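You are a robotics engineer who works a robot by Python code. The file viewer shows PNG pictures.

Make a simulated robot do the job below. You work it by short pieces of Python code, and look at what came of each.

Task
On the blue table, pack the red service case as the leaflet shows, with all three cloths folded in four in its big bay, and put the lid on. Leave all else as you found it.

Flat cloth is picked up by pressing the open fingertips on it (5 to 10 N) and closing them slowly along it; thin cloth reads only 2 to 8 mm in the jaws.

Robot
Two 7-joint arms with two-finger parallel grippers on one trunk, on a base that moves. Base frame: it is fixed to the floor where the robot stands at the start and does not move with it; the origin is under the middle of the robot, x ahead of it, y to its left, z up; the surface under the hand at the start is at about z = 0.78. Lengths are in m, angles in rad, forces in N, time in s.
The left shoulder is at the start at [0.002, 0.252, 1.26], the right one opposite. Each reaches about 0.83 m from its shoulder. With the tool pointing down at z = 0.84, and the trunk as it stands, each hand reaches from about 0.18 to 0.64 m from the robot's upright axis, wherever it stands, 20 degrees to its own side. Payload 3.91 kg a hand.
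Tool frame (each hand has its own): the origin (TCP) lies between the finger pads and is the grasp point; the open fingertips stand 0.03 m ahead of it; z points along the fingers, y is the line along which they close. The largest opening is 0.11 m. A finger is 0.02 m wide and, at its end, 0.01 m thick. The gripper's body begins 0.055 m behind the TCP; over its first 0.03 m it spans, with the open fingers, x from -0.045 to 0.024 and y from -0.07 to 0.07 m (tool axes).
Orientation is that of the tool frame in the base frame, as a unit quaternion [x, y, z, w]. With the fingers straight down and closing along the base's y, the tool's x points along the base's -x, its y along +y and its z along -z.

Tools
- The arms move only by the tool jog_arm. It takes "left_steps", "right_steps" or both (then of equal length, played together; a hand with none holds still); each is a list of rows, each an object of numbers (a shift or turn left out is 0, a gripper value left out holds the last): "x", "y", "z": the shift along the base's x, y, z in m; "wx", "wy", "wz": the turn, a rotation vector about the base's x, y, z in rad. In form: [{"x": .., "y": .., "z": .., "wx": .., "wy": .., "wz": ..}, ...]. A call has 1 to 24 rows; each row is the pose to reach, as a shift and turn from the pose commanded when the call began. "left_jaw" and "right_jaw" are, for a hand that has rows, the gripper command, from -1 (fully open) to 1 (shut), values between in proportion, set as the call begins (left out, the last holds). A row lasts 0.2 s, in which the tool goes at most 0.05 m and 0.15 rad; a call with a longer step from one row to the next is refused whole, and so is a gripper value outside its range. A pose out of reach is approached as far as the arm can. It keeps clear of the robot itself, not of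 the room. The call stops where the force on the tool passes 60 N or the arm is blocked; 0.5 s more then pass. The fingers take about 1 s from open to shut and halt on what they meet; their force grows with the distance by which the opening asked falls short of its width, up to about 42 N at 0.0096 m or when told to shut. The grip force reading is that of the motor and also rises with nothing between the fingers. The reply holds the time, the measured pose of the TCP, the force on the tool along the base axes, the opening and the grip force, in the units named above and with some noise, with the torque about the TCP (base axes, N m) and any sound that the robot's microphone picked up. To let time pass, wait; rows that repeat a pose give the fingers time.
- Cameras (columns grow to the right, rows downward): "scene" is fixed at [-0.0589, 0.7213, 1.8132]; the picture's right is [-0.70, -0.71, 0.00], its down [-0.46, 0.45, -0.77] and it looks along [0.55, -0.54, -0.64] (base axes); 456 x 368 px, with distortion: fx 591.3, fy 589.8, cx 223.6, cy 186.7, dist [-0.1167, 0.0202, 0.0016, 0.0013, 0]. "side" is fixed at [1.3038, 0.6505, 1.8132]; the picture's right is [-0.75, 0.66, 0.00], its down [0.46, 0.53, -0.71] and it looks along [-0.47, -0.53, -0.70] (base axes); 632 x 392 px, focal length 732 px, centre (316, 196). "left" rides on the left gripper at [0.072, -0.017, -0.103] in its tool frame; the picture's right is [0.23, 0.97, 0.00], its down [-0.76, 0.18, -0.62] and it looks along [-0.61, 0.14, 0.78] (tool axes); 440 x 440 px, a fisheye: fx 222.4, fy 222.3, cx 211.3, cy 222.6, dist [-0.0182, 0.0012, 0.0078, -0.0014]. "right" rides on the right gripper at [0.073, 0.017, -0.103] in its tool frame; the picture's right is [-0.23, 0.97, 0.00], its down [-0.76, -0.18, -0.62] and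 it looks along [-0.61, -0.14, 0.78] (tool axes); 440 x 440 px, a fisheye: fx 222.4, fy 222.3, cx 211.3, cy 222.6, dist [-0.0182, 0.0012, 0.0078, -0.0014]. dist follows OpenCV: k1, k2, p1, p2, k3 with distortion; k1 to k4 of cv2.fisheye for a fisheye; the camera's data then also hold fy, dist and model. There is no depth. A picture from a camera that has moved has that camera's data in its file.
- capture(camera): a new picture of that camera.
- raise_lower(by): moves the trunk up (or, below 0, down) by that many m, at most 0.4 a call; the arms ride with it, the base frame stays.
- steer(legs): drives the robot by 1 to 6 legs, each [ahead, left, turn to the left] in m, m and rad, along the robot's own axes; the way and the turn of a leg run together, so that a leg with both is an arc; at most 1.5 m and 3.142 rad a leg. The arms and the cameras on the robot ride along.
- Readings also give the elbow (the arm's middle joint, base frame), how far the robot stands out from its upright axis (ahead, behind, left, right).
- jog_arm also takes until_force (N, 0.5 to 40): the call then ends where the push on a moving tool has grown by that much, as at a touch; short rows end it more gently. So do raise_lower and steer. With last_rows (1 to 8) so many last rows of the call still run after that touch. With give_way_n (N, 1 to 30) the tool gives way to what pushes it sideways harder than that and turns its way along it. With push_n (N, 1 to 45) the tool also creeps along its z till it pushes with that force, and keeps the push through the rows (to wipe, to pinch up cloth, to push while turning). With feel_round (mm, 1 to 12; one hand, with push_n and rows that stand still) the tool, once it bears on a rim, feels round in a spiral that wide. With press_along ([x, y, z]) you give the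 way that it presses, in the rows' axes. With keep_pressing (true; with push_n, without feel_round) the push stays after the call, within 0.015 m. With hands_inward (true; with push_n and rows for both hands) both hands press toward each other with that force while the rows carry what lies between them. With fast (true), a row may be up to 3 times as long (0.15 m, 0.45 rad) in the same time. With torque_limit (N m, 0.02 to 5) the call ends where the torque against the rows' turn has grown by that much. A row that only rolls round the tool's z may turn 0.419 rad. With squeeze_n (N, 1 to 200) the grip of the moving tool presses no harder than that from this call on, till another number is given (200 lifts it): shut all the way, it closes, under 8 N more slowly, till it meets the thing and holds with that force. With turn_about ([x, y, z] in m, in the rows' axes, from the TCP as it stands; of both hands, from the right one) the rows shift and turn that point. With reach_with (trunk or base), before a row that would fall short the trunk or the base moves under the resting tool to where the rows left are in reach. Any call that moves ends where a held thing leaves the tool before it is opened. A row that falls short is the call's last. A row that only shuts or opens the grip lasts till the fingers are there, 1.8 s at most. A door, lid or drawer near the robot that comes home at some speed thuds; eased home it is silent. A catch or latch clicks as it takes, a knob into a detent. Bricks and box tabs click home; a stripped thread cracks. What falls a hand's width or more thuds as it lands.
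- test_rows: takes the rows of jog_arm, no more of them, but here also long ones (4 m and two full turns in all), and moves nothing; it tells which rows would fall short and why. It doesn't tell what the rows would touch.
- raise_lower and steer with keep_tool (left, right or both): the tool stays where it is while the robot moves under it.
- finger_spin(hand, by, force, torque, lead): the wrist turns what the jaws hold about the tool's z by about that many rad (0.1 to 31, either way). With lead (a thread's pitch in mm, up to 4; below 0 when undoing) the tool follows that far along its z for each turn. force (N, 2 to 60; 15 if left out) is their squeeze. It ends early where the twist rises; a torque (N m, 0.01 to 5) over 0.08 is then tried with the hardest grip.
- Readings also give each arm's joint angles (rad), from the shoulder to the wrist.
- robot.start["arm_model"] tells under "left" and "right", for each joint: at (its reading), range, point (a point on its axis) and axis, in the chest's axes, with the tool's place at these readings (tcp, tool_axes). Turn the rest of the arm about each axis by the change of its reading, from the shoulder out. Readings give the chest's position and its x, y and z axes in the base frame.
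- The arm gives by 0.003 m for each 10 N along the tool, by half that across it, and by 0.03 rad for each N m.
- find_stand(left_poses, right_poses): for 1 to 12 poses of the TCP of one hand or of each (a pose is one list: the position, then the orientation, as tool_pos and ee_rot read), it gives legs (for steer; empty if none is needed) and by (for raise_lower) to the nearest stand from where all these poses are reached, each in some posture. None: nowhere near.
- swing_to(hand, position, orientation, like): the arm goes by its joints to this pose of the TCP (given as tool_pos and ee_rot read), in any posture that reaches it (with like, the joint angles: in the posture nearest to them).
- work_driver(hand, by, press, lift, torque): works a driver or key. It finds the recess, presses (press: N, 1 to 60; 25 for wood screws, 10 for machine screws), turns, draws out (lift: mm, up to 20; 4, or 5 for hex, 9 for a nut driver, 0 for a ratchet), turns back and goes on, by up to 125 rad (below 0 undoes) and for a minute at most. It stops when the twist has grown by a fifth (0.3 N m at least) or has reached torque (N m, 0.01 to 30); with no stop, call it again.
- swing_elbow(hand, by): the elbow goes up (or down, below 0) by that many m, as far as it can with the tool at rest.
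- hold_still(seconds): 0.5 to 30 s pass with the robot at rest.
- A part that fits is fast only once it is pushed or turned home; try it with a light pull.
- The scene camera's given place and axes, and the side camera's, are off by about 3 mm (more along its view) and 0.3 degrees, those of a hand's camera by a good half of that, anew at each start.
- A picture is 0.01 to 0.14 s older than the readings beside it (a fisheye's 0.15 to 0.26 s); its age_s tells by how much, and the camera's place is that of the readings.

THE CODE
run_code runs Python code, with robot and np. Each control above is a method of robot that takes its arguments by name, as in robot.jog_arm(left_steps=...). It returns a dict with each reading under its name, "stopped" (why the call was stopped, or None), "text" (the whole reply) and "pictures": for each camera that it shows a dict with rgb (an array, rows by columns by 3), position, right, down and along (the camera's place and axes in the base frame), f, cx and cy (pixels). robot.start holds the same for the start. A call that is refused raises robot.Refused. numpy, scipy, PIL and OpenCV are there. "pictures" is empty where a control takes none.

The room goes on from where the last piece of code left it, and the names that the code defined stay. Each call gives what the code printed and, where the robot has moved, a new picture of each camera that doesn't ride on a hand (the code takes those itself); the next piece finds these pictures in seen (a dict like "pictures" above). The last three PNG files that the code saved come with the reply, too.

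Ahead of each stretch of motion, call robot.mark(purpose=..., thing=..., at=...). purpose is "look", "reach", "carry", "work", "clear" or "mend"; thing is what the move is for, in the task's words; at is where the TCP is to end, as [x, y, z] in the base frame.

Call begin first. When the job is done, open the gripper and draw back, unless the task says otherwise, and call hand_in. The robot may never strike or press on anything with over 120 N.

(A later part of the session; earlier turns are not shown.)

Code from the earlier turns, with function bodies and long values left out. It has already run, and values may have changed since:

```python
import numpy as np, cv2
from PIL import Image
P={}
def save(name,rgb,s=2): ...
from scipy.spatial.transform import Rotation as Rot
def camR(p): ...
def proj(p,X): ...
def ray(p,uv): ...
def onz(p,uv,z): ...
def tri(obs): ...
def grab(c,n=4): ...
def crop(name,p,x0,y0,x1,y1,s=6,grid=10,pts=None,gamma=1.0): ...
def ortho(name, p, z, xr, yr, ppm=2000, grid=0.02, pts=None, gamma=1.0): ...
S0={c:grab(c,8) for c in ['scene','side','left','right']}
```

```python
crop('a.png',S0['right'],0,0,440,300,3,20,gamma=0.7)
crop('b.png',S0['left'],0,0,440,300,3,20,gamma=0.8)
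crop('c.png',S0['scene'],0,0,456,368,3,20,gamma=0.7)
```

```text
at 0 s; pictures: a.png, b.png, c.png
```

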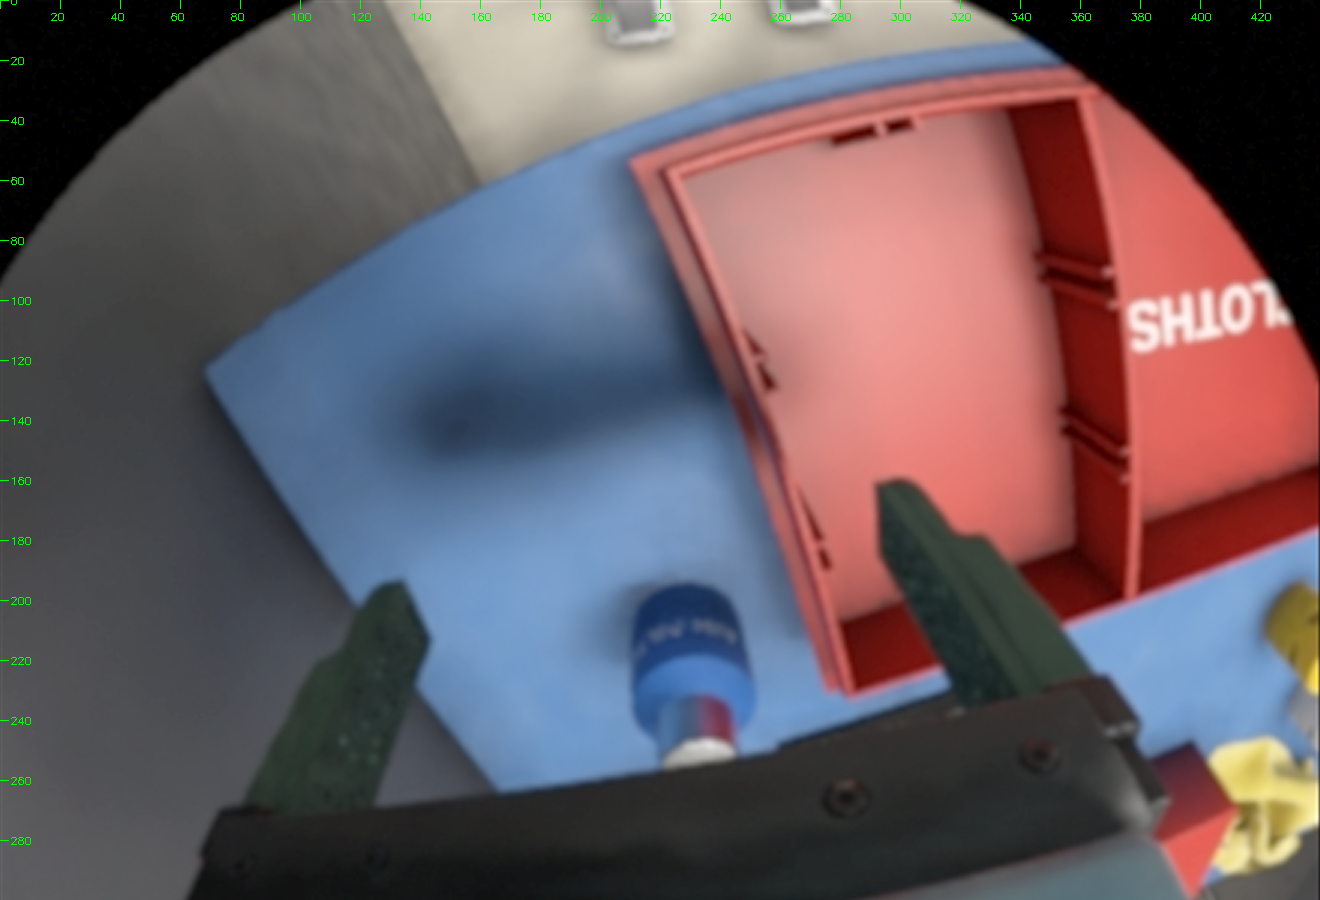

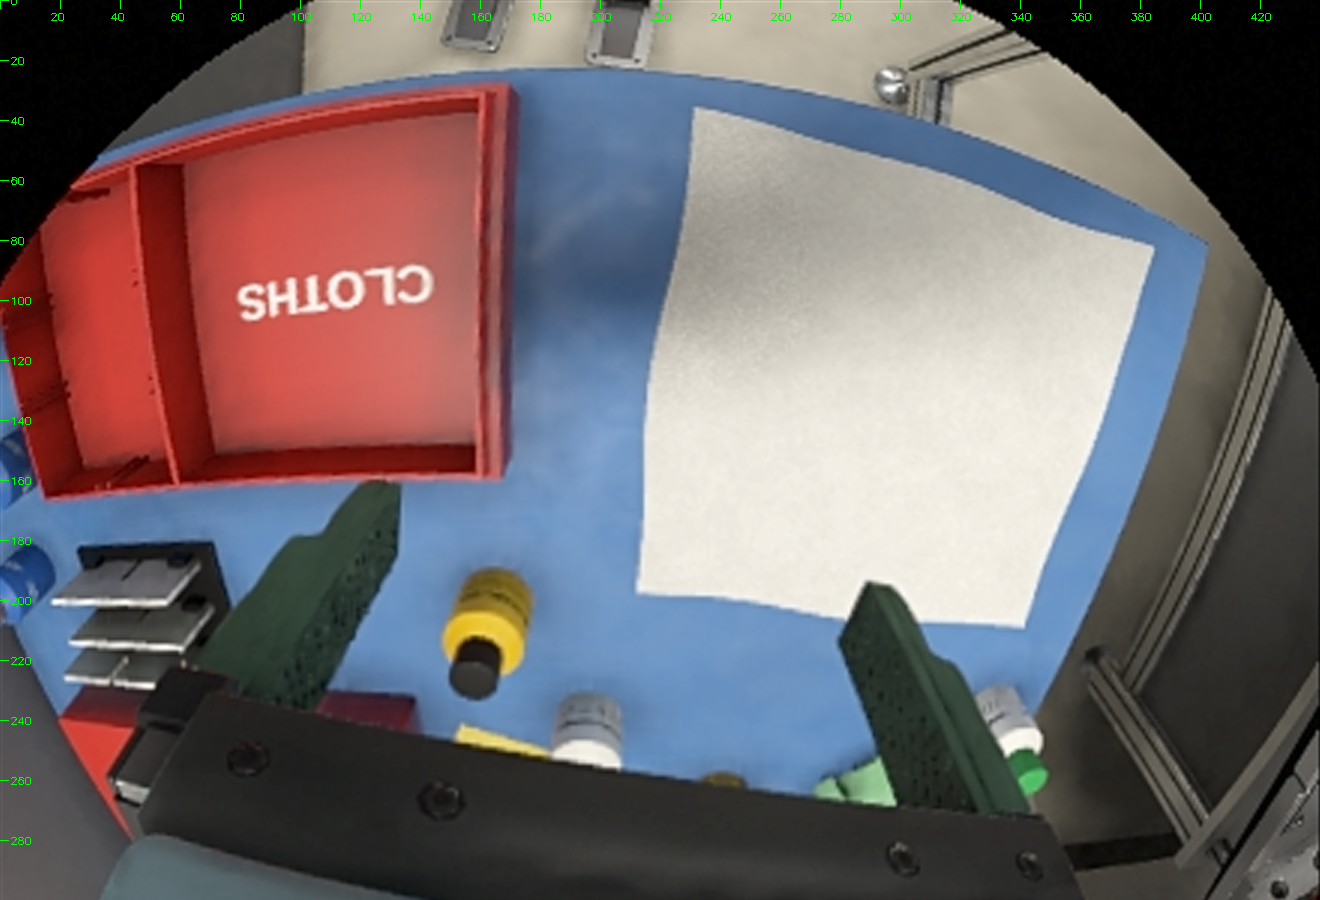

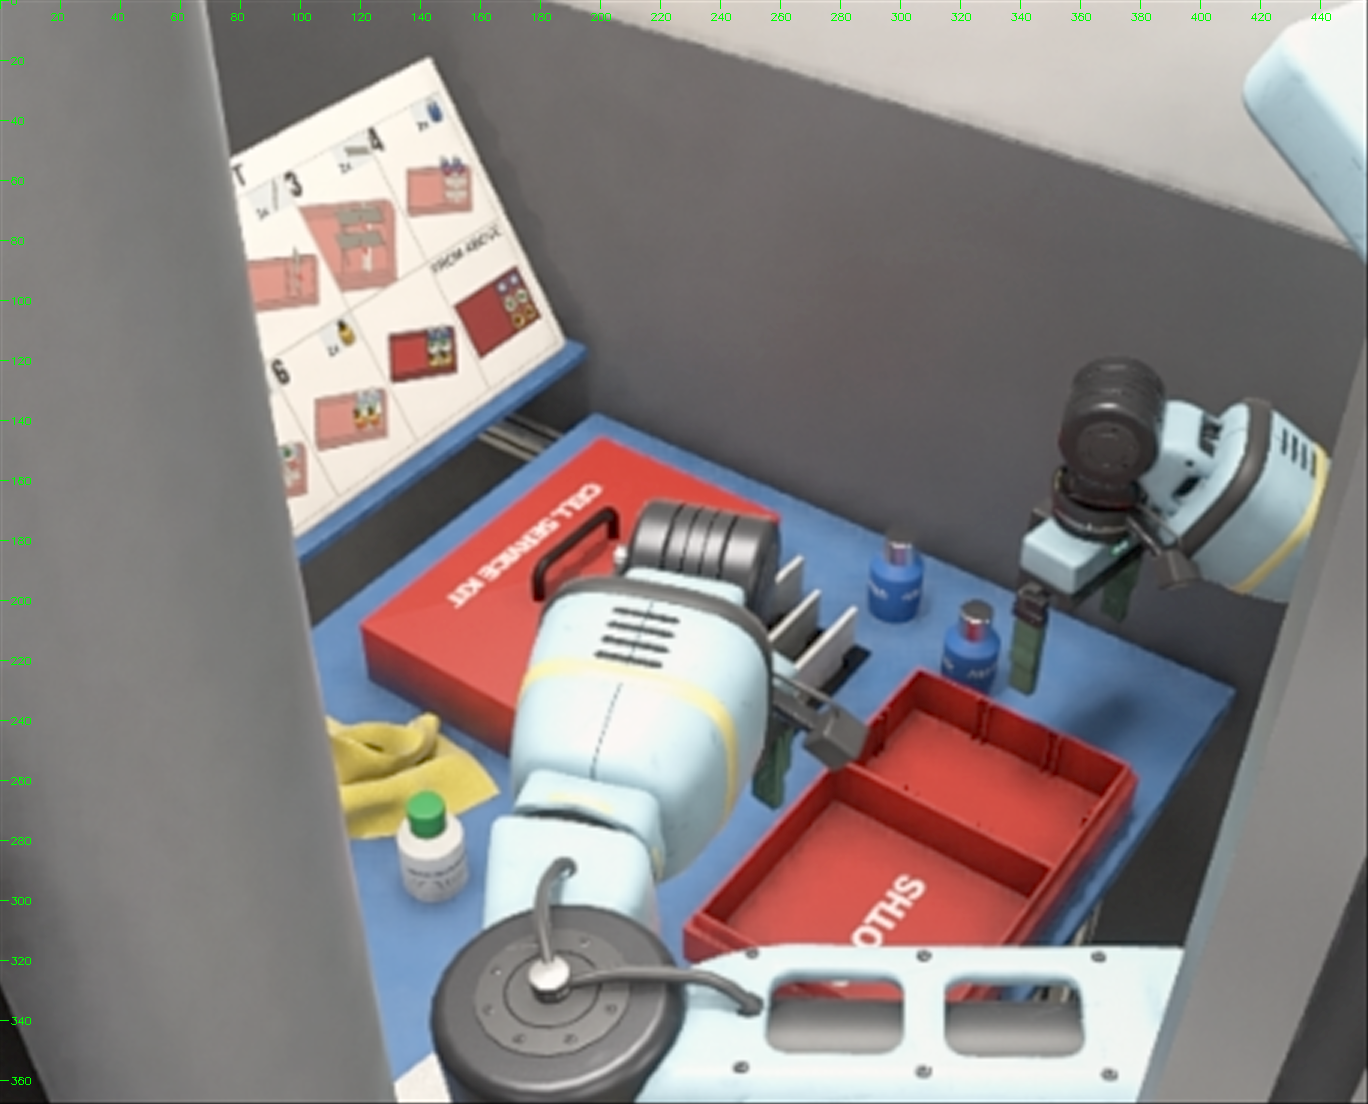

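```python
np.set_printoptions(precision=4,suppress=True,linewidth=160)
print('wall base (right cam)',onz(S0['right'],[[128,0],[143,30],[159,60]],0))
print('wall base (left cam)',onz(S0['left'],[[102,3],[101,30]],0))
print('left rail',onz(S0['left'],[[425,98],[400,170],[376,222],[365,220],[297,29],[345,0]],0))
print('table corner',tri([(S0['right'],(68,123.5)),(S0['scene'],(412,230)),(S0['side'],(335.5,95))]))
print('table corner',tri([(S0['right'],(68,123.5)),(S0['side'],(335.5,95))]))
print('table corner',tri([(S0['scene'],(412,230)),(S0['side'],(335.5,95))]))
print('cloth corner',tri([(S0['left'],(212,197)),(S0['side'],(484,300.5))]))
print('yellow corner',tri([(S0['left'],(152,242)),(S0['side'],(387.5,308.5)),(S0['scene'],(166,264))]))
# scene: post edge
for uv in [(68,0),(100,180),(132,368),(0,325),(16,368),(380,368),(456,90),(423,368)]:
    d=ray(S0['scene'],uv)[0]; print(uv,d,np.degrees(np.arctan2(d[1],d[0])))
ortho('a.png',S0['left'],0.0,(-0.3,1.8),(-0.8,1.6),450,0.1,gamma=0.7);
```

```text
wall base (right cam) [[-0.1092 -0.4319  0.    ]
 [ 0.0699 -0.408   0.    ]
 [ 0.2359 -0.3805  0.    ]]
wall base (left cam) [[ 0.0018 -0.4247  0.    ]
 [ 0.1586 -0.3977  0.    ]]
left rail [[-0.123   1.5441  0.    ]
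 [ 0.4442  1.6106  0.    ]
 [ 0.9112  1.6864  0.    ]
 [ 0.923   1.5475  0.    ]
 [-0.0267  0.537   0.    ]
 [-0.3366  0.7409  0.    ]]
table corner (array([ 0.3651, -0.3504,  0.7915]), [array([-2.7,  2.6]), array([-1.6,  2.6]), array([-0.2, -1.7])])
table corner (array([ 0.3639, -0.3505,  0.7854]), [array([-0.4,  0.3]), array([0.1, 0.1])])
table corner (array([ 0.3657, -0.3528,  0.7919]), [array([-1.3,  1.9]), array([-1. , -2.3])])
cloth corner (array([0.5615, 0.2526, 0.7746]), [array([ 0.8, -0.1]), array([-0.8, -0.3])])
yellow corner (array([0.707 , 0.1519, 0.7821]), [array([1.2, 3.8]), array([-2.8, -1.6]), array([2. , 3.8])])
(68, 0) [ 0.816  -0.4539 -0.358 ] -29.08356511220129
(100, 180) [ 0.6869 -0.3864 -0.6155] -29.3608169763247
(132, 368) [ 0.489  -0.2724 -0.8287] -29.12278345905905
(0, 325) [ 0.6478 -0.1421 -0.7485] -12.370822593132857
(16, 368) [ 0.5941 -0.1278 -0.7942] -12.139631990856875
(380, 368) [ 0.2021 -0.5472 -0.8122] -69.72993024922339
(456, 90) [ 0.316  -0.8262 -0.4665] -69.07022555009735
(423, 368) [ 0.1494 -0.5848 -0.7973] -75.66700761998959
at 0 s; pictures: a.png
```

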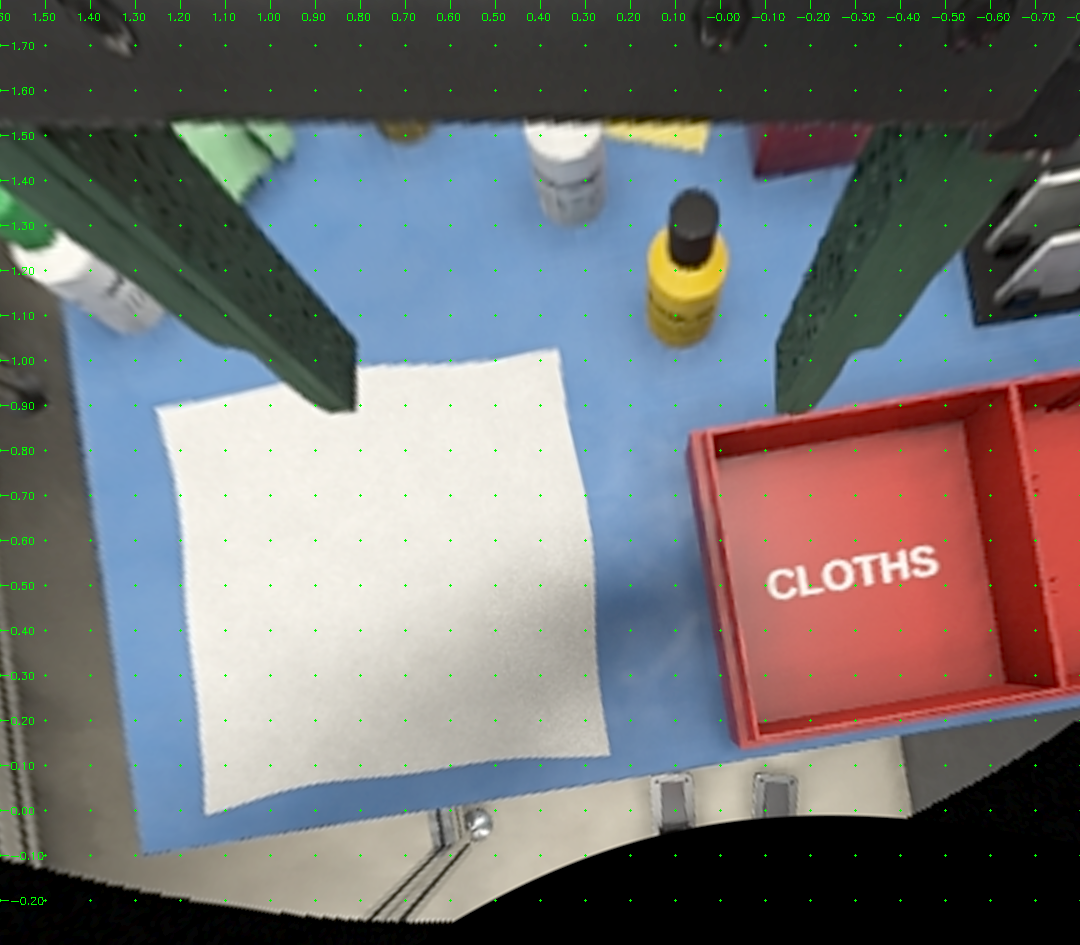

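```python
TH=np.radians(9.1)
def Rdown(yaw,pitch=0,roll=0):
    # tool down, yawed about z; pitch>0 leans the fingers forward (+x of the yawed frame); roll>0 leans the fingers to the left
    R0=Rot.from_quat([0,1,0,0])
    return Rot.from_euler('z',yaw)*Rot.from_euler('x',roll)*Rot.from_euler('y',-pitch)*R0
def pose(p,R): return [float(v) for v in p]+[float(v) for v in R.as_quat()]
def fs(L=None,R=None):
    kw={}
    if L: kw['left_poses']=L
    if R: kw['right_poses']=R
    try:
        r=robot.find_stand(**kw); return r['text']
    except robot.Refused as e: return 'refused '+str(e)
print(fs(R=[pose([0.66,-0.1,0.84],Rdown(TH+np.pi/2))]))
print(fs(R=[pose([0.66,-0.1,0.84],Rdown(TH-np.pi/2))]))
print(fs(L=[pose([0.66,-0.1,0.84],Rdown(TH-np.pi/2))]))
print(fs(R=[pose([0.80,-0.05,0.88],Rdown(TH+np.pi/2))]))
print(fs(L=[pose([0.80,-0.05,0.88],Rdown(TH-np.pi/2))]))
print(fs(L=[pose([0.78,0.22,0.81],Rdown(TH))]))
print(fs(L=[pose([0.72,0.36,0.85],Rdown(TH))]))
print(fs(L=[pose([0.72,0.36,0.85],Rdown(TH)),pose([0.42,-0.1,0.85],Rdown(TH))]))
print(fs(L=[pose([0.72,0.36,0.85],Rdown(TH)),pose([0.42,-0.1,0.85],Rdown(TH)),pose([0.78,0.22,0.81],Rdown(TH)),pose([0.28,0.45,0.81],Rdown(TH))],R=[pose([0.80,-0.05,0.88],Rdown(TH+np.pi/2)),pose([0.3,0.23,0.81],Rdown(TH)),pose([0.55,0.26,0.81],Rdown(TH))]))
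print([m for m in dir(robot) if not m.startswith('_')])
```

```text
legs: [[0.15, 0.0, 0.0]]
by: -0.1
legs: [[0.15, 0.0, 0.0]]
by: -0.1
legs: [[0.075, -0.075, 0.0], [0.0, 0.0, -0.262]]
by: -0.2
legs: [[0.225, 0.075, 0.0]]
by: -0.2
legs: [[0.15, 0.0, 0.0], [0.0, 0.0, -0.524]]
by: -0.2
legs: [[0.225, 0.075, 0.0]]
by: -0.2
legs: [[0.15, 0.0, 0.0]]
by: -0.2
legs: [[0.15, 0.0, 0.0]]
by: -0.2
legs: None
by: None
['Refused', 'start']
at 0 s; pictures: scene, side
```

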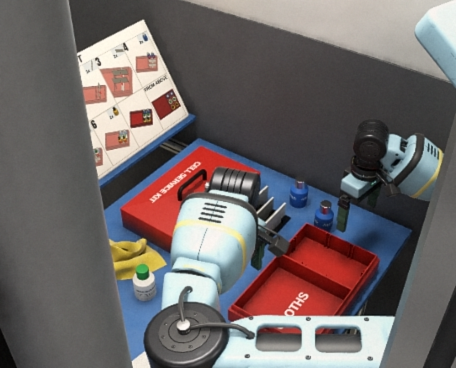

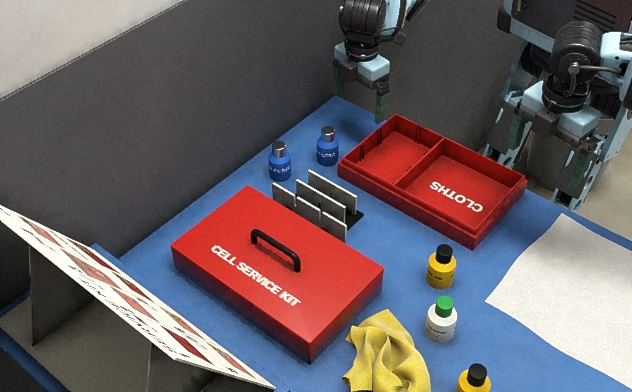

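```python
AM=robot.start['arm_model']
def chest(r): return np.array(r['chest position']),np.array(r['chest axes']).T   # columns = axes
def fk(h,q,ch):
    m=AM[h]; R=np.eye(3); t=np.zeros(3); pts=[]; axs=[]
    for i in range(7):
        p=np.array(m['point'][i]); a=np.array(m['axis'][i]); a=a/np.linalg.norm(a)
        pts.append(R@p+t); axs.append(R@a)
        Ri=Rot.from_rotvec(a*(q[i]-m['at'][i])).as_matrix()
        t=t+R@(p-Ri@p); R=R@Ri
    tcp=R@np.array(m['tcp'])+t; Rt=R@np.array(m['tool_axes']).T
    c,C=ch
    return C@tcp+c, C@Rt, np.array(pts)@C.T+c, np.array(axs)@C.T
r0=robot.start
for h in ['left','right']:
    tcp,Rt,pts,axs=fk(h,r0[h+'_joint angles'],chest(r0)); print(h,tcp,r0[h+'_tool_pos'],Rot.from_matrix(Rt).as_quat(),'\n',pts,r0[h+'_elbow'])
print(r0['chest axes'])
crop('a.png',S0['side'],432,0,632,260,5,20,gamma=0.7);
crop('b.png',S0['left'],240,0,440,330,4,20,gamma=0.7);
```

```text
left [0.4253 0.2176 1.0218] [0.4254, 0.2174, 1.0221] [ 0.0015  1.     -0.0006 -0.0052] 
 [[0.0024 0.182  1.2602]
 [0.0024 0.252  1.2602]
 [0.0706 0.324  1.2493]
 [0.2516 0.4713 1.2222]
 [0.3255 0.4002 1.2163]
 [0.4273 0.2179 1.2117]
 [0.4268 0.2179 1.1568]] [0.252, 0.4709, 1.2221]
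right [ 0.4419 -0.2032  0.9012] [0.4423, -0.2037, 0.902] [ 0.0037  1.      0.0017 -0.0036] 
 [[ 0.0024 -0.182   1.2602]
 [ 0.0024 -0.252   1.2602]
 [ 0.0481 -0.2783  1.1755]
 [ 0.1802 -0.3277  0.9876]
 [ 0.2754 -0.2927  1.0042]
 [ 0.4433 -0.2038  1.0913]
 [ 0.4429 -0.2037  1.0362]] [0.1801, -0.3281, 0.988]
[[0.9929, 0.0, -0.1193], [0.0, 1.0, 0.0], [0.1193, 0.0, 0.9929]]
at 0 s; pictures: a.png, b.png
```

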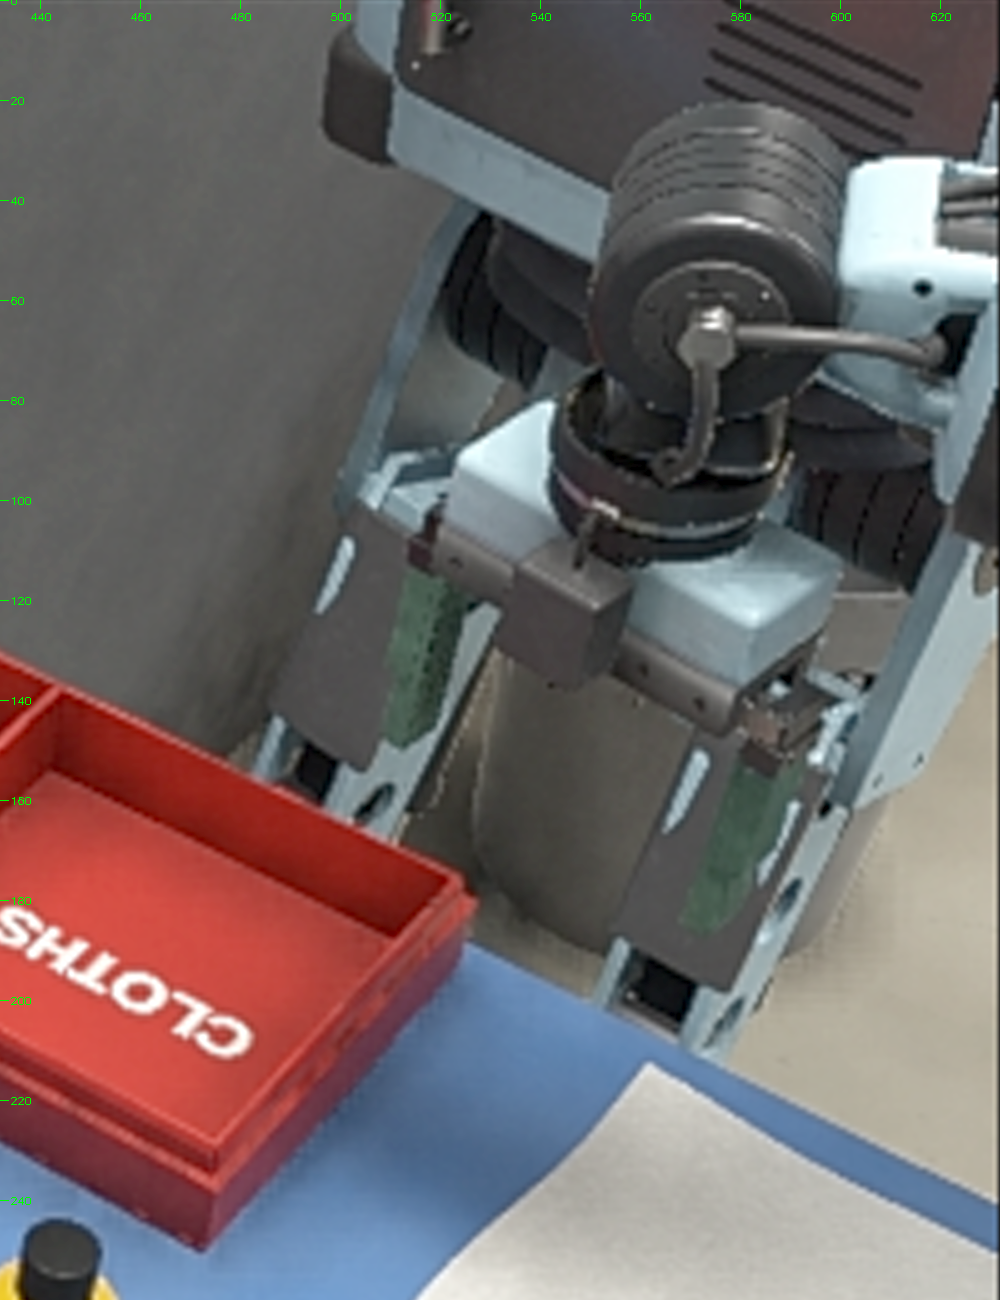

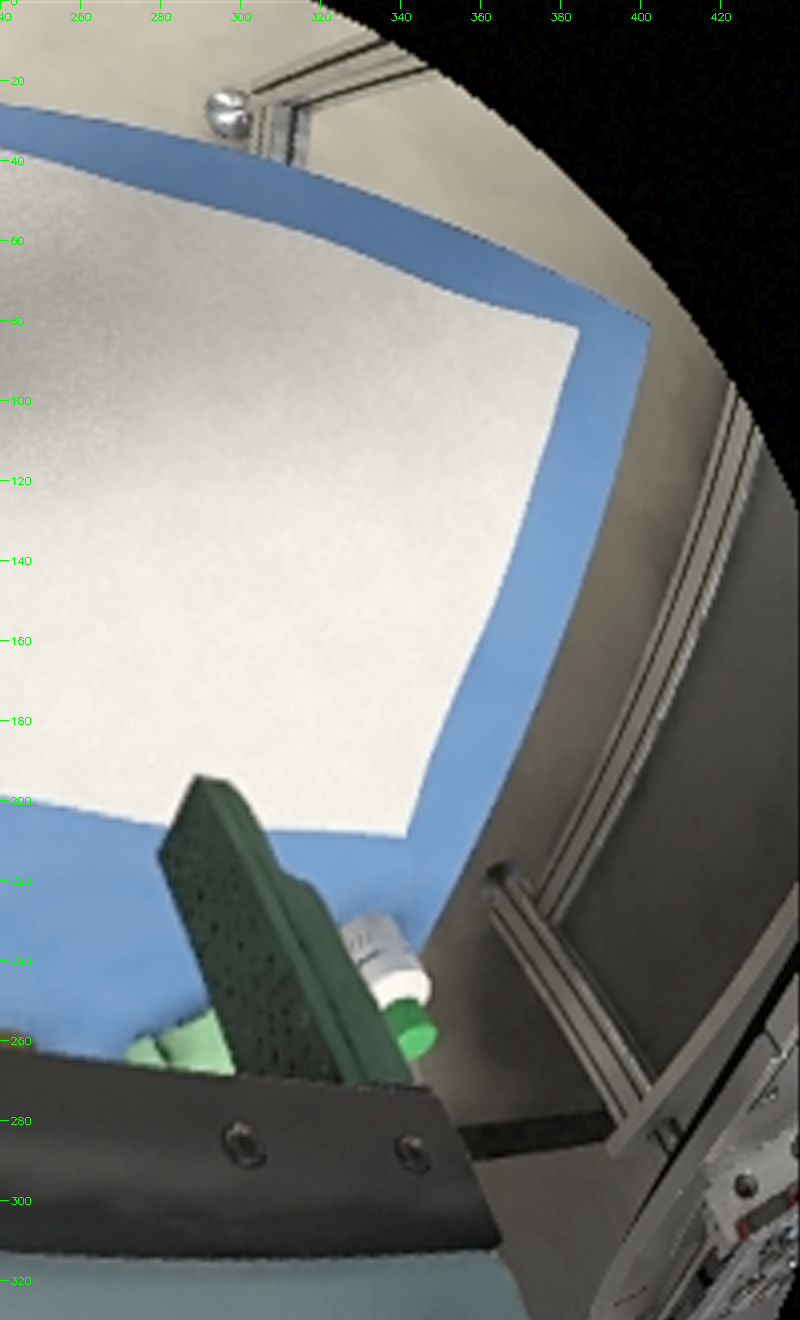

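```python
print('R foot',tri([(S0['left'],(157,15)),(S0['right'],(214,14))]))
print('L foot',tri([(S0['left'],(205,21)),(S0['right'],(267,8))]))
# dividers: top corners
print('near short, right top',tri([(S0['left'],(17.5,200.5)),(S0['side'],(308.5,169.5)),(S0['scene'],(284.5,203))]))
print('mid short, right top',tri([(S0['left'],(23,213.5)),(S0['side'],(296.5,179.5)),(S0['scene'],(272.5,197.5))]))
print('long, right top',tri([(S0['left'],(22,226)),(S0['side'],(273,183)),(S0['scene'],(266.5,186.5))]))
print('near short, left top',tri([(S0['left'],(59,200)),(S0['side'],(356,196))]))
print('mid short, left top',tri([(S0['left'],(64,215)),(S0['side'],(344.5,206.5))]))
print('blue1 cap',tri([(S0['right'],(233,252)),(S0['side'],(327.5,130)),(S0['scene'],(325.5,204))]))
print('blue2 cap',tri([(S0['side'],(278.5,144.7)),(S0['scene'],(300.5,178))]))
print('yellow1 cap',tri([(S0['side'],(444.3,249)),(S0['left'],(158,224.5))]))
print('white1 cap',tri([(S0['side'],(444.5,301.5)),(S0['scene'],(142,268.5))]))
# case rim corners
print('case near-right',tri([(S0['right'],(222,57)),(S0['side'],(395.5,113.5)),(S0['scene'],(375.5,255))]))
print('case far-right',tri([(S0['right'],(283,231.5)),(S0['side'],(342.5,158)),(S0['scene'],(306.5,223.5)),(S0['left'],(15,166))]))
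print('case far-left',tri([(S0['side'],(475,230)),(S0['scene'],(231,302.5)),(S0['left'],(161,159))]))
print('case near-left',tri([(S0['side'],(524.5,175)),(S0['left'],(162,31))]))
print('handle R',tri([(S0['side'],(254,230.5)),(S0['scene'],(203,171))]))
print('handle L',tri([(S0['side'],(295,255)),(S0['scene'],(179.5,189))]))
print('leaflet TR',tri([(S0['side'],(0,206)),(S0['scene'],(143.5,19))]))
```

```text
R foot (array([ 0.0901, -0.1089,  0.0319]), [array([-0.1,  1.6]), array([-0.6, -1.7])])
L foot (array([0.0902, 0.1128, 0.0224]), [array([-0.3,  1.8]), array([-0.5, -1.9])])
near short, right top (array([ 0.6158, -0.158 ,  0.8389]), [array([-1.,  4.]), array([-0.9, -0.7]), array([1.2, 4. ])])
mid short, right top (array([ 0.6511, -0.1536,  0.8374]), [array([-0.7,  4. ]), array([-1.2, -0.9]), array([1.4, 4.1])])
long, right top (array([ 0.692 , -0.1755,  0.8369]), [array([-0.9,  3.6]), array([-1.2, -0.5]), array([1.2, 3.9])])
near short, left top (array([ 0.592 , -0.041 ,  0.8294]), [array([-2.1,  0.4]), array([1.2, 2. ])])
mid short, left top (array([ 0.627 , -0.0357,  0.829 ]), [array([-1.9,  0.4]), array([1.1, 1.9])])
blue1 cap (array([ 0.527 , -0.2023,  0.8645]), [array([0.7, 7.4]), array([-1.2, -1.1]), array([0.7, 3.9])])
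blue2 cap (array([ 0.6347, -0.2277,  0.8744]), [array([-1.4, -2.9]), array([-1.4,  2.1])])
yellow1 cap (array([0.5829, 0.1675, 0.8543]), [array([0., 0.]), array([-0.,  0.])])
white1 cap (array([0.6777, 0.2465, 0.8708]), [array([-1.3, -1.9]), array([-1.2,  1.2])])
case near-right (array([ 0.3591, -0.1731,  0.8394]), [array([3.8, 0.4]), array([-1.9, -2. ]), array([-0.1,  2. ])])
case far-right (array([ 0.5356, -0.1459,  0.8311]), [array([0.5, 0.7]), array([-0.9, -1.1]), array([0.9, 3.9]), array([-1.3,  3.4])])
case far-left (array([0.4889, 0.1583, 0.8353]), [array([-1.3, -2.6]), array([1.1, 4.8]), array([-0.8,  5.9])])
case near-left (array([0.3022, 0.13  , 0.8316]), [array([-0.5, -0.2]), array([ 0.8, -0.1])])
handle R (array([ 0.8195, -0.0656,  0.8857]), [array([-1. , -1.8]), array([-0.8,  1.1])])
handle L (array([0.8043, 0.0265, 0.8894]), [array([-1. , -1.7]), array([-0.8,  1. ])])
leaflet TR (array([ 1.1668, -0.16  ,  1.1376]), [array([ -8.9, -18.6]), array([-5. ,  8.8])])
at 0 s; pictures: none, as the robot has not moved
```

```python
def onplane(p,uv,n,d0):
    d=ray(p,uv); n=np.array(n,float); t=(d0-p['position']@n)/(d@n); return p['position']+d*t[:,None]
U=np.array([np.cos(TH),np.sin(TH),0]); V=np.array([-np.sin(TH),np.cos(TH),0]); Z=np.array([0,0,1.])
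def T(u,v,z=0): return u*U+v*V+z*Z
def tuv(X): X=np.array(X,float); return np.stack([X@U,X@V,X[...,2]],-1)
print('right thigh',onplane(S0['side'],[(508,102),(496,148),(490,158)],[0,1,0],-0.11))
print('left thigh',onplane(S0['side'],[(585,145),(568,194),(560,205)],[0,1,0],0.11))
print('chest bottom',onplane(S0['side'],[(560,45),(565,55)],[0,1,0],0.0))
for uv in [(303,23),(336,10),(315,26),(348,17),(297,29)]:
    d=ray(S0['left'],uv)[0]; print(uv,np.degrees(np.arctan2(d[1],d[0])),d)
def isect(p1,a1,p2,a2):
    d1=np.array([np.cos(a1),np.sin(a1)]); d2=np.array([np.cos(a2),np.sin(a2)])
    t=np.linalg.solve(np.c_[d1,-d2],p2[:2]-p1[:2]); return np.r_[p1[:2]+t[0]*d1,0]
for a in [134,137,140]:
  for b in [-69.5,-75.7]:
    X=isect(S0['left']['position'],np.radians(a),S0['scene']['position'],np.radians(b)); print(a,b,X,tuv(X))
print(robot.test_rows(right_steps=[dict(x=0.19,y=0.1,z=-0.05)])['text'])
print(robot.test_rows(right_steps=[dict(x=0.25,y=0.0,z=-0.05)])['text'])
print(robot.test_rows(right_steps=[dict(x=0.33,y=0.0,z=-0.05)])['text'])
print(robot.test_rows(left_steps=[dict(x=0.1,y=0.0,z=0.05,wy=-1.0)])['text'])
```

```text
right thigh [[ 0.0164 -0.11    0.7285]
 [ 0.0231 -0.11    0.585 ]
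 [ 0.0409 -0.11    0.5613]]
left thigh [[0.0235 0.11   0.7375]
 [0.0253 0.11   0.584 ]
 [0.049  0.11   0.5623]]
chest bottom [[0.05   0.     0.9579]
 [0.0161 0.     0.9182]]
(303, 23) 140.24195551950606 [-0.3405  0.2833 -0.8966]
(336, 10) 139.80004889543756 [-0.4357  0.3682 -0.8214]
(315, 26) 136.48801673968435 [-0.345   0.3275 -0.8796]
(348, 17) 135.77998921121227 [-0.4263  0.4148 -0.8039]
(297, 29) 138.60397277391698 [-0.3079  0.2715 -0.9119]
134 -69.5 [-0.0025  0.5704  0.    ] [0.0878 0.5637 0.    ]
134 -75.7 [-0.0269  0.5957  0.    ] [0.0677 0.5925 0.    ]
137 -69.5 [0.0186 0.5141 0.    ] [0.0996 0.5047 0.    ]
137 -75.7 [-0.0138  0.5443  0.    ] [0.0725 0.5396 0.    ]
140 -69.5 [0.0356 0.4686 0.    ] [0.1093 0.457  0.    ]
140 -75.7 [-0.0027  0.5007  0.    ] [0.0766 0.4948 0.    ]
right hand would fall short: row 1 (row 1: the arm is stretched; short by 0.043 m and 0.0 rad; the last pose is in reach with the trunk moved by -0.15 m; with reach_with the robot looks for a place from which the rows are in reach)
right hand would fall short: row 1 (row 1: the arm is stretched; short by 0.085 m and 0.0 rad; the last pose is in reach with the trunk moved by -0.1 m; with reach_with the robot looks for a place from which the rows are in reach)
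right hand would fall short: row 1 (row 1: the arm is stretched; short by 0.163 m and 0.0 rad; no clear posture reaches the last pose from here; it does with the base 0.1 m ahead and 0.0 to the left and the trunk moved by -0.3; with reach_with the robot looks for a place from which the rows are in reach)
every row is in reach
at 0 s; pictures: scene, side
```

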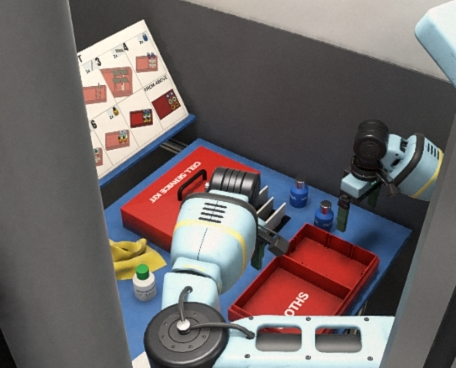

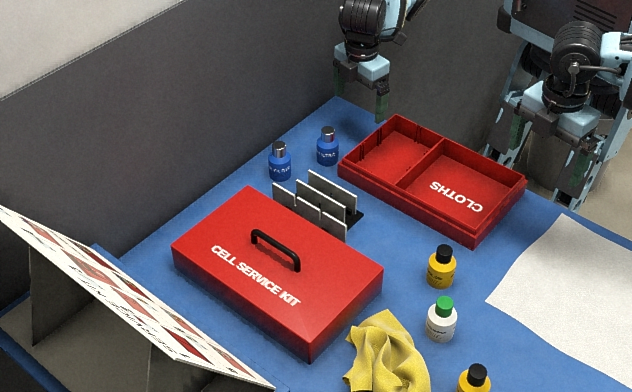

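```python
from scipy.spatial.transform import Slerp
ST={'r':robot.start}
LOG=[]
def upd(r):
    if 'left_tool_pos' in r: ST['r']=r; LOG.append({k:v for k,v in r.items() if k not in('pictures','text')})
    return r
def cur(h):
    r=ST['r']; return np.array(r[h+'_tool_pos']),Rot.from_quat(r[h+'_ee_rot'])
def show(r=None,hs=('left','right')):
    r=r or ST['r']
    print('t',r['clock'],'stopped:',r['stopped'],'| base',r['robot x, y, heading'],'chest',r['chest position'],'trunk',r['trunk travel left (down, up)'])
    for h in hs:
        R=Rot.from_quat(r[h+'_ee_rot']); zt=R.apply([0,0,1]); yt=R.apply([0,1,0])
        print(' ',h,'uvz',tuv(r[h+'_tool_pos']),'zdir',np.round(tuv(zt),3),'yaw %.1f'%np.degrees(np.arctan2(-(yt@U),yt@V)),'F',np.round(tuv(r[h+'_force']),1),'w',r[h+'_gripper_width'],'gf',r[h+'_gripper_force'],'elb',np.round(tuv(r[h+'_elbow']),3),'q',np.round(r[h+'_joint angles'],2))
    known=('clock','left_','right_','trunk','robot x','stands','chest')
    for l in r['text'].split('\n'):
        if not l.startswith(known): print('  >>',l)
def dense(h,wps,rad=0.03,start=None):
    p0,R0=start or cur(h)
    Ps=[p0]+[np.array(w[0],float) for w in wps]; Rs=[R0]
    for w in wps: Rs.append(w[1] if len(w)>1 and w[1] is not None else Rs[-1])
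    pts=[];rots=[]
    segs=len(Ps)-1
    def at(i,t): return Ps[i]+(Ps[i+1]-Ps[i])*t, Rot.from_rotvec((Rs[i+1]*Rs[i].inv()).as_rotvec()*t)*Rs[i]
    cut=[0]*(segs+1)
    L=[np.linalg.norm(Ps[i+1]-Ps[i]) for i in range(segs)]
    for i in range(1,segs): cut[i]=min(rad,0.45*L[i-1],0.45*L[i])
    for i in range(segs):
        t0=cut[i]/L[i] if L[i]>1e-9 else 0; t1=1-(cut[i+1]/L[i] if L[i]>1e-9 else 0)
        for t in np.linspace(t0,t1,40):
            p,R=at(i,t); pts.append(p); rots.append(R)
        if i<segs-1 and cut[i+1]>0:
            a,Ra=at(i,t1); c,Rc=at(i+1,cut[i+1]/L[i+1]); b=Ps[i+1]
            for t in np.linspace(0,1,14)[1:-1]:
                pts.append((1-t)**2*a+2*t*(1-t)*b+t*t*c); rots.append(Rot.from_rotvec((Rc*Ra.inv()).as_rotvec()*t)*Ra)
    return np.array(pts),Rot.concatenate(rots)
def cost(pts,rots,v,w):
    dp=np.linalg.norm(np.diff(pts,axis=0),axis=1); dr=(rots[1:]*rots[:-1].inv()).magnitude()
    return np.r_[0,np.cumsum(np.maximum(dp/v,dr/w)+1e-9)]
def ease(n):
    wts=np.ones(n)
    if n>=6: wts[0]=wts[-1]=0.45; wts[1]=wts[-2]=0.85
    elif n>=3: wts[0]=wts[-1]=0.6
    return np.cumsum(wts)/wts.sum(),wts.sum()
def nrows(c):
    n=1
    while ease(n)[1]<c: n+=1
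    return n
def mkrows(h,pts,rots,c,n):
    p0,R0=cur(h); s=ease(n)[0]*c[-1]; s=np.minimum(s,c[-1]); sl=Slerp(c,rots); rows=[]
    for si in s:
        p=np.array([np.interp(si,c,pts[:,k]) for k in range(3)])-p0; w=(sl([si])[0]*R0.inv()).as_rotvec()
        rows.append(dict(x=float(p[0]),y=float(p[1]),z=float(p[2]),wx=float(w[0]),wy=float(w[1]),wz=float(w[2])))
    return rows
def plan(left=None,right=None,v=0.046,w=0.14,rad=0.03,nmin=1,hold=0):
    D={}
    for h,wps in (('left',left),('right',right)):
        if wps: pts,rots=dense(h,wps,rad); D[h]=(pts,rots,cost(pts,rots,v,w))
    n=max(nmin,max(nrows(d[2][-1]) for d in D.values()))
    out={h+'_steps':mkrows(h,*d,n) for h,d in D.items()}
    for k in out: out[k]+= [dict(out[k][-1]) for i in range(hold)]
    return out
def test(**kw):
    pl=plan(**kw); n=len(list(pl.values())[0])
    if n>24: pl={k:[v[i] for i in np.unique(np.linspace(0,n-1,24).round().astype(int))] for k,v in pl.items()}
    t=robot.test_rows(**pl)['text']; print(n,'rows:',t); return t.startswith('every')
def go(left=None,right=None,v=0.046,w=0.14,rad=0.03,nmin=1,hold=0,quiet=False,**kw):
    pl=plan(left,right,v,w,rad,nmin,hold)
    r=upd(robot.jog_arm(**pl,**kw))
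    if not quiet: show(r,[h for h in('left','right') if h+'_steps' in pl])
    return r
def RT(yaw=0,pitch=0,roll=0): return Rdown(TH+np.radians(yaw),np.radians(pitch),np.radians(roll))
def mark(purpose,thing,at): robot.mark(purpose=purpose,thing=thing,at=[float(x) for x in at])
tgt=np.array([0.71,0.24,1.09]); Rl=RT(0,62)
print(Rl.apply([0,0,1]))
if test(left=[(tgt,Rl)]):
    mark('look','leaflet',tgt)
    go(left=[(tgt,Rl)])
    L1=grab('left',6)
    crop('a.png',L1,0,0,440,440,3,20,gamma=0.85)
```

```text
[ 0.8718  0.1396 -0.4695]
10 rows: every row is in reach
t 2.6 stopped: None | base [0.0021, -0.0008, 0.0] chest [-0.0174, 0.0, 1.2625] trunk [-0.514, 0.0]
  left uvz [0.739  0.125  1.0907] zdir [ 0.882 -0.    -0.471] yaw 0.0 F [ 0.   0.1 -0.1] w 0.11 gf 0.1 elb [0.357 0.346 1.208] q [ 1.51  0.54 -1.51  1.28  0.42 -0.95  1.3 ]
  >> left joints allow a turn about the tool's z of: [4.887, -2.967]
at 3 s; pictures: scene, side, a.png
```

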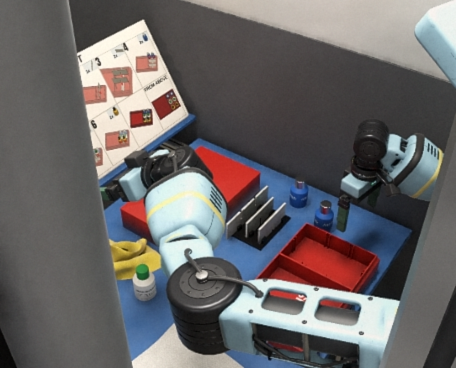

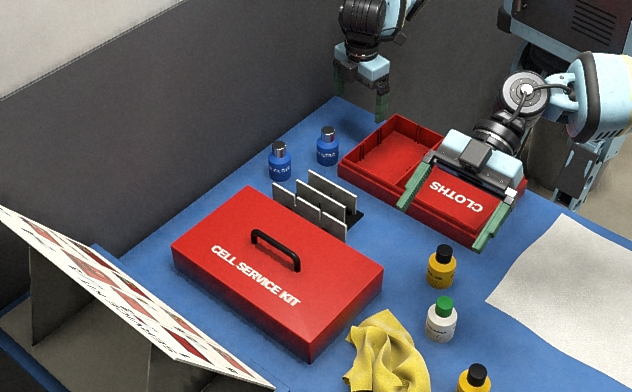

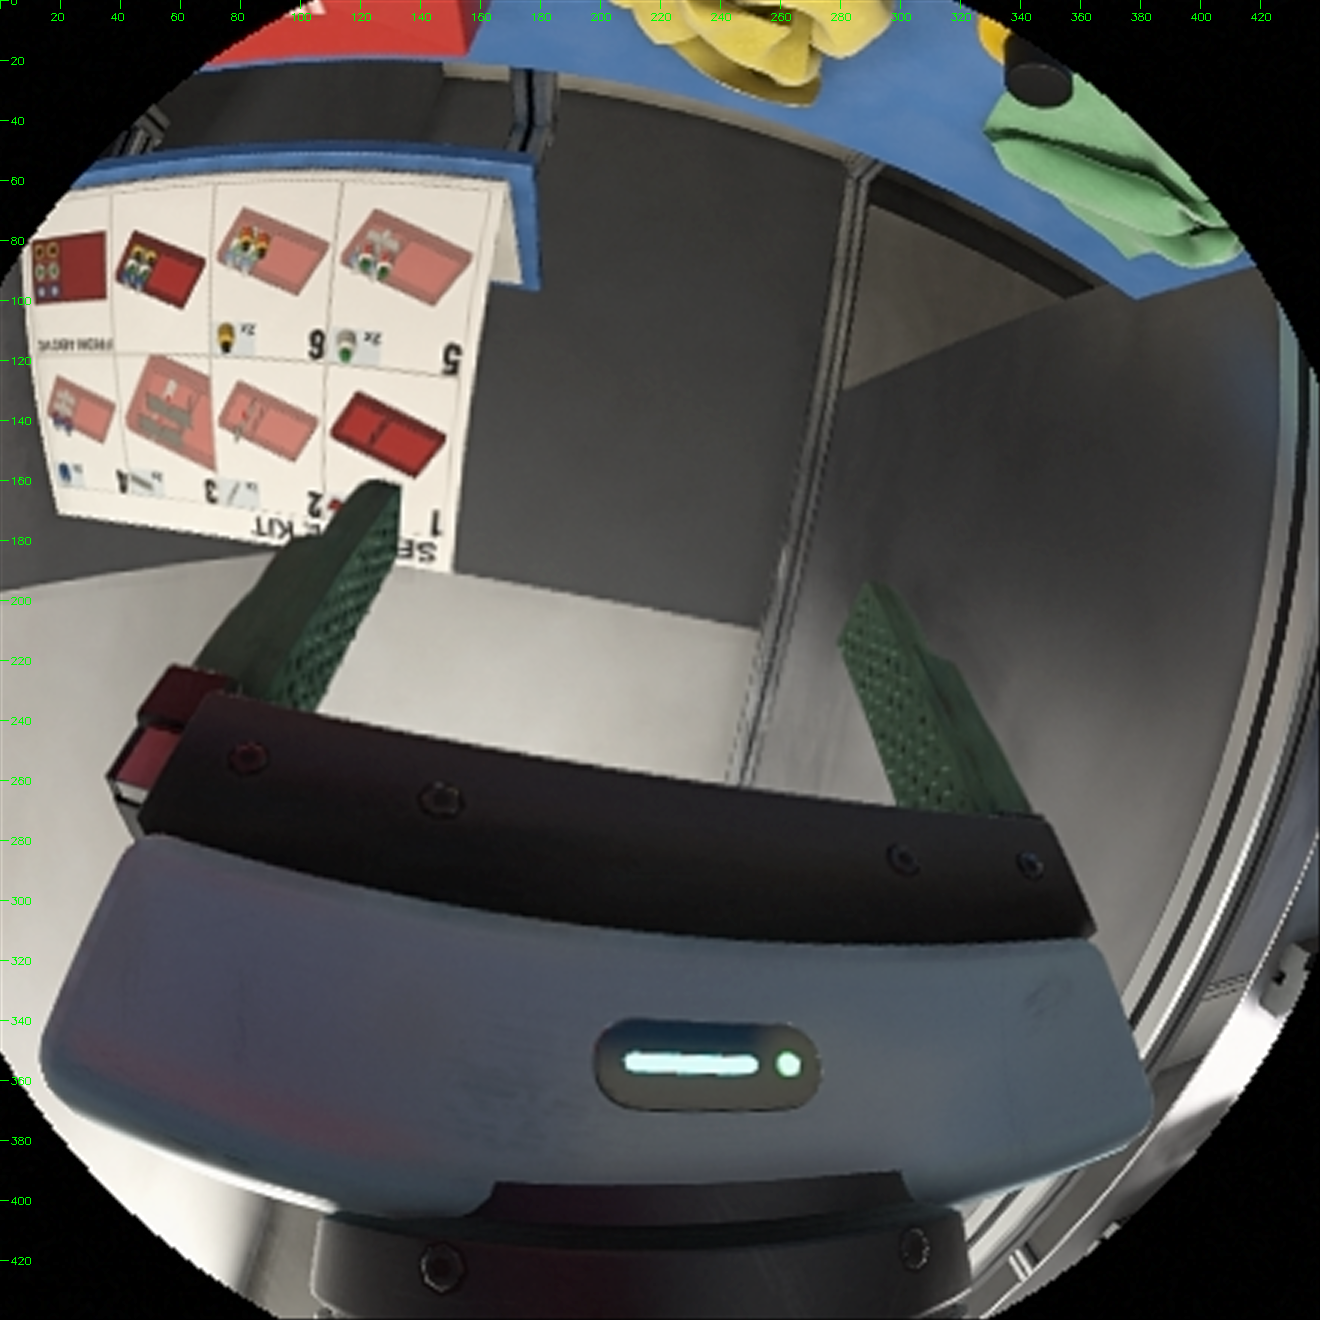

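```python
def pano(name,p,az=(-60,170),el=(-80,60),s=6,gamma=0.7):
    A,E=np.meshgrid(np.radians(np.arange(az[1],az[0],-1/s)),np.radians(np.arange(el[1],el[0],-1/s)))
    d=np.stack([np.cos(E)*np.cos(A),np.cos(E)*np.sin(A),np.sin(E)],-1).reshape(-1,3)
    uv=proj(p,p['position']+d).astype(np.float32); uv[(d@p['along'])<0.3]=-10; uv=uv.reshape(A.shape+(2,))
    im=cv2.remap(p['rgb'],uv[...,0],uv[...,1],cv2.INTER_CUBIC); im=(255*(im/255.)**gamma).astype(np.uint8)
    for a in range(int(az[0]),int(az[1]),10):
        x=int((az[1]-a)*s); cv2.putText(im,str(a),(x-8,12),0,0.4,(0,255,0),1)
        for e in range(int(el[0]),int(el[1]),10): cv2.circle(im,(x,int((el[1]-e)*s)),1,(0,255,0),-1)
    for e in range(int(el[0]),int(el[1]),10): cv2.putText(im,str(e),(0,int((el[1]-e)*s)+4),0,0.4,(0,255,0),1)
    Image.fromarray(im).save(name)
print(L1['position'],S0['left']['position'])
pano('a.png',L1,(-50,110),(-70,70),7); pano('b.png',S0['left'],(-10,160),(-80,20),7)
im=crop(None,L1,0,40,180,200,7,0); Image.fromarray(im[::-1,::-1]).save('c.png')
```

```text
[0.5885 0.2043 1.0749] [0.3535 0.2018 1.1259]
at 3 s; pictures: a.png, b.png, c.png
```

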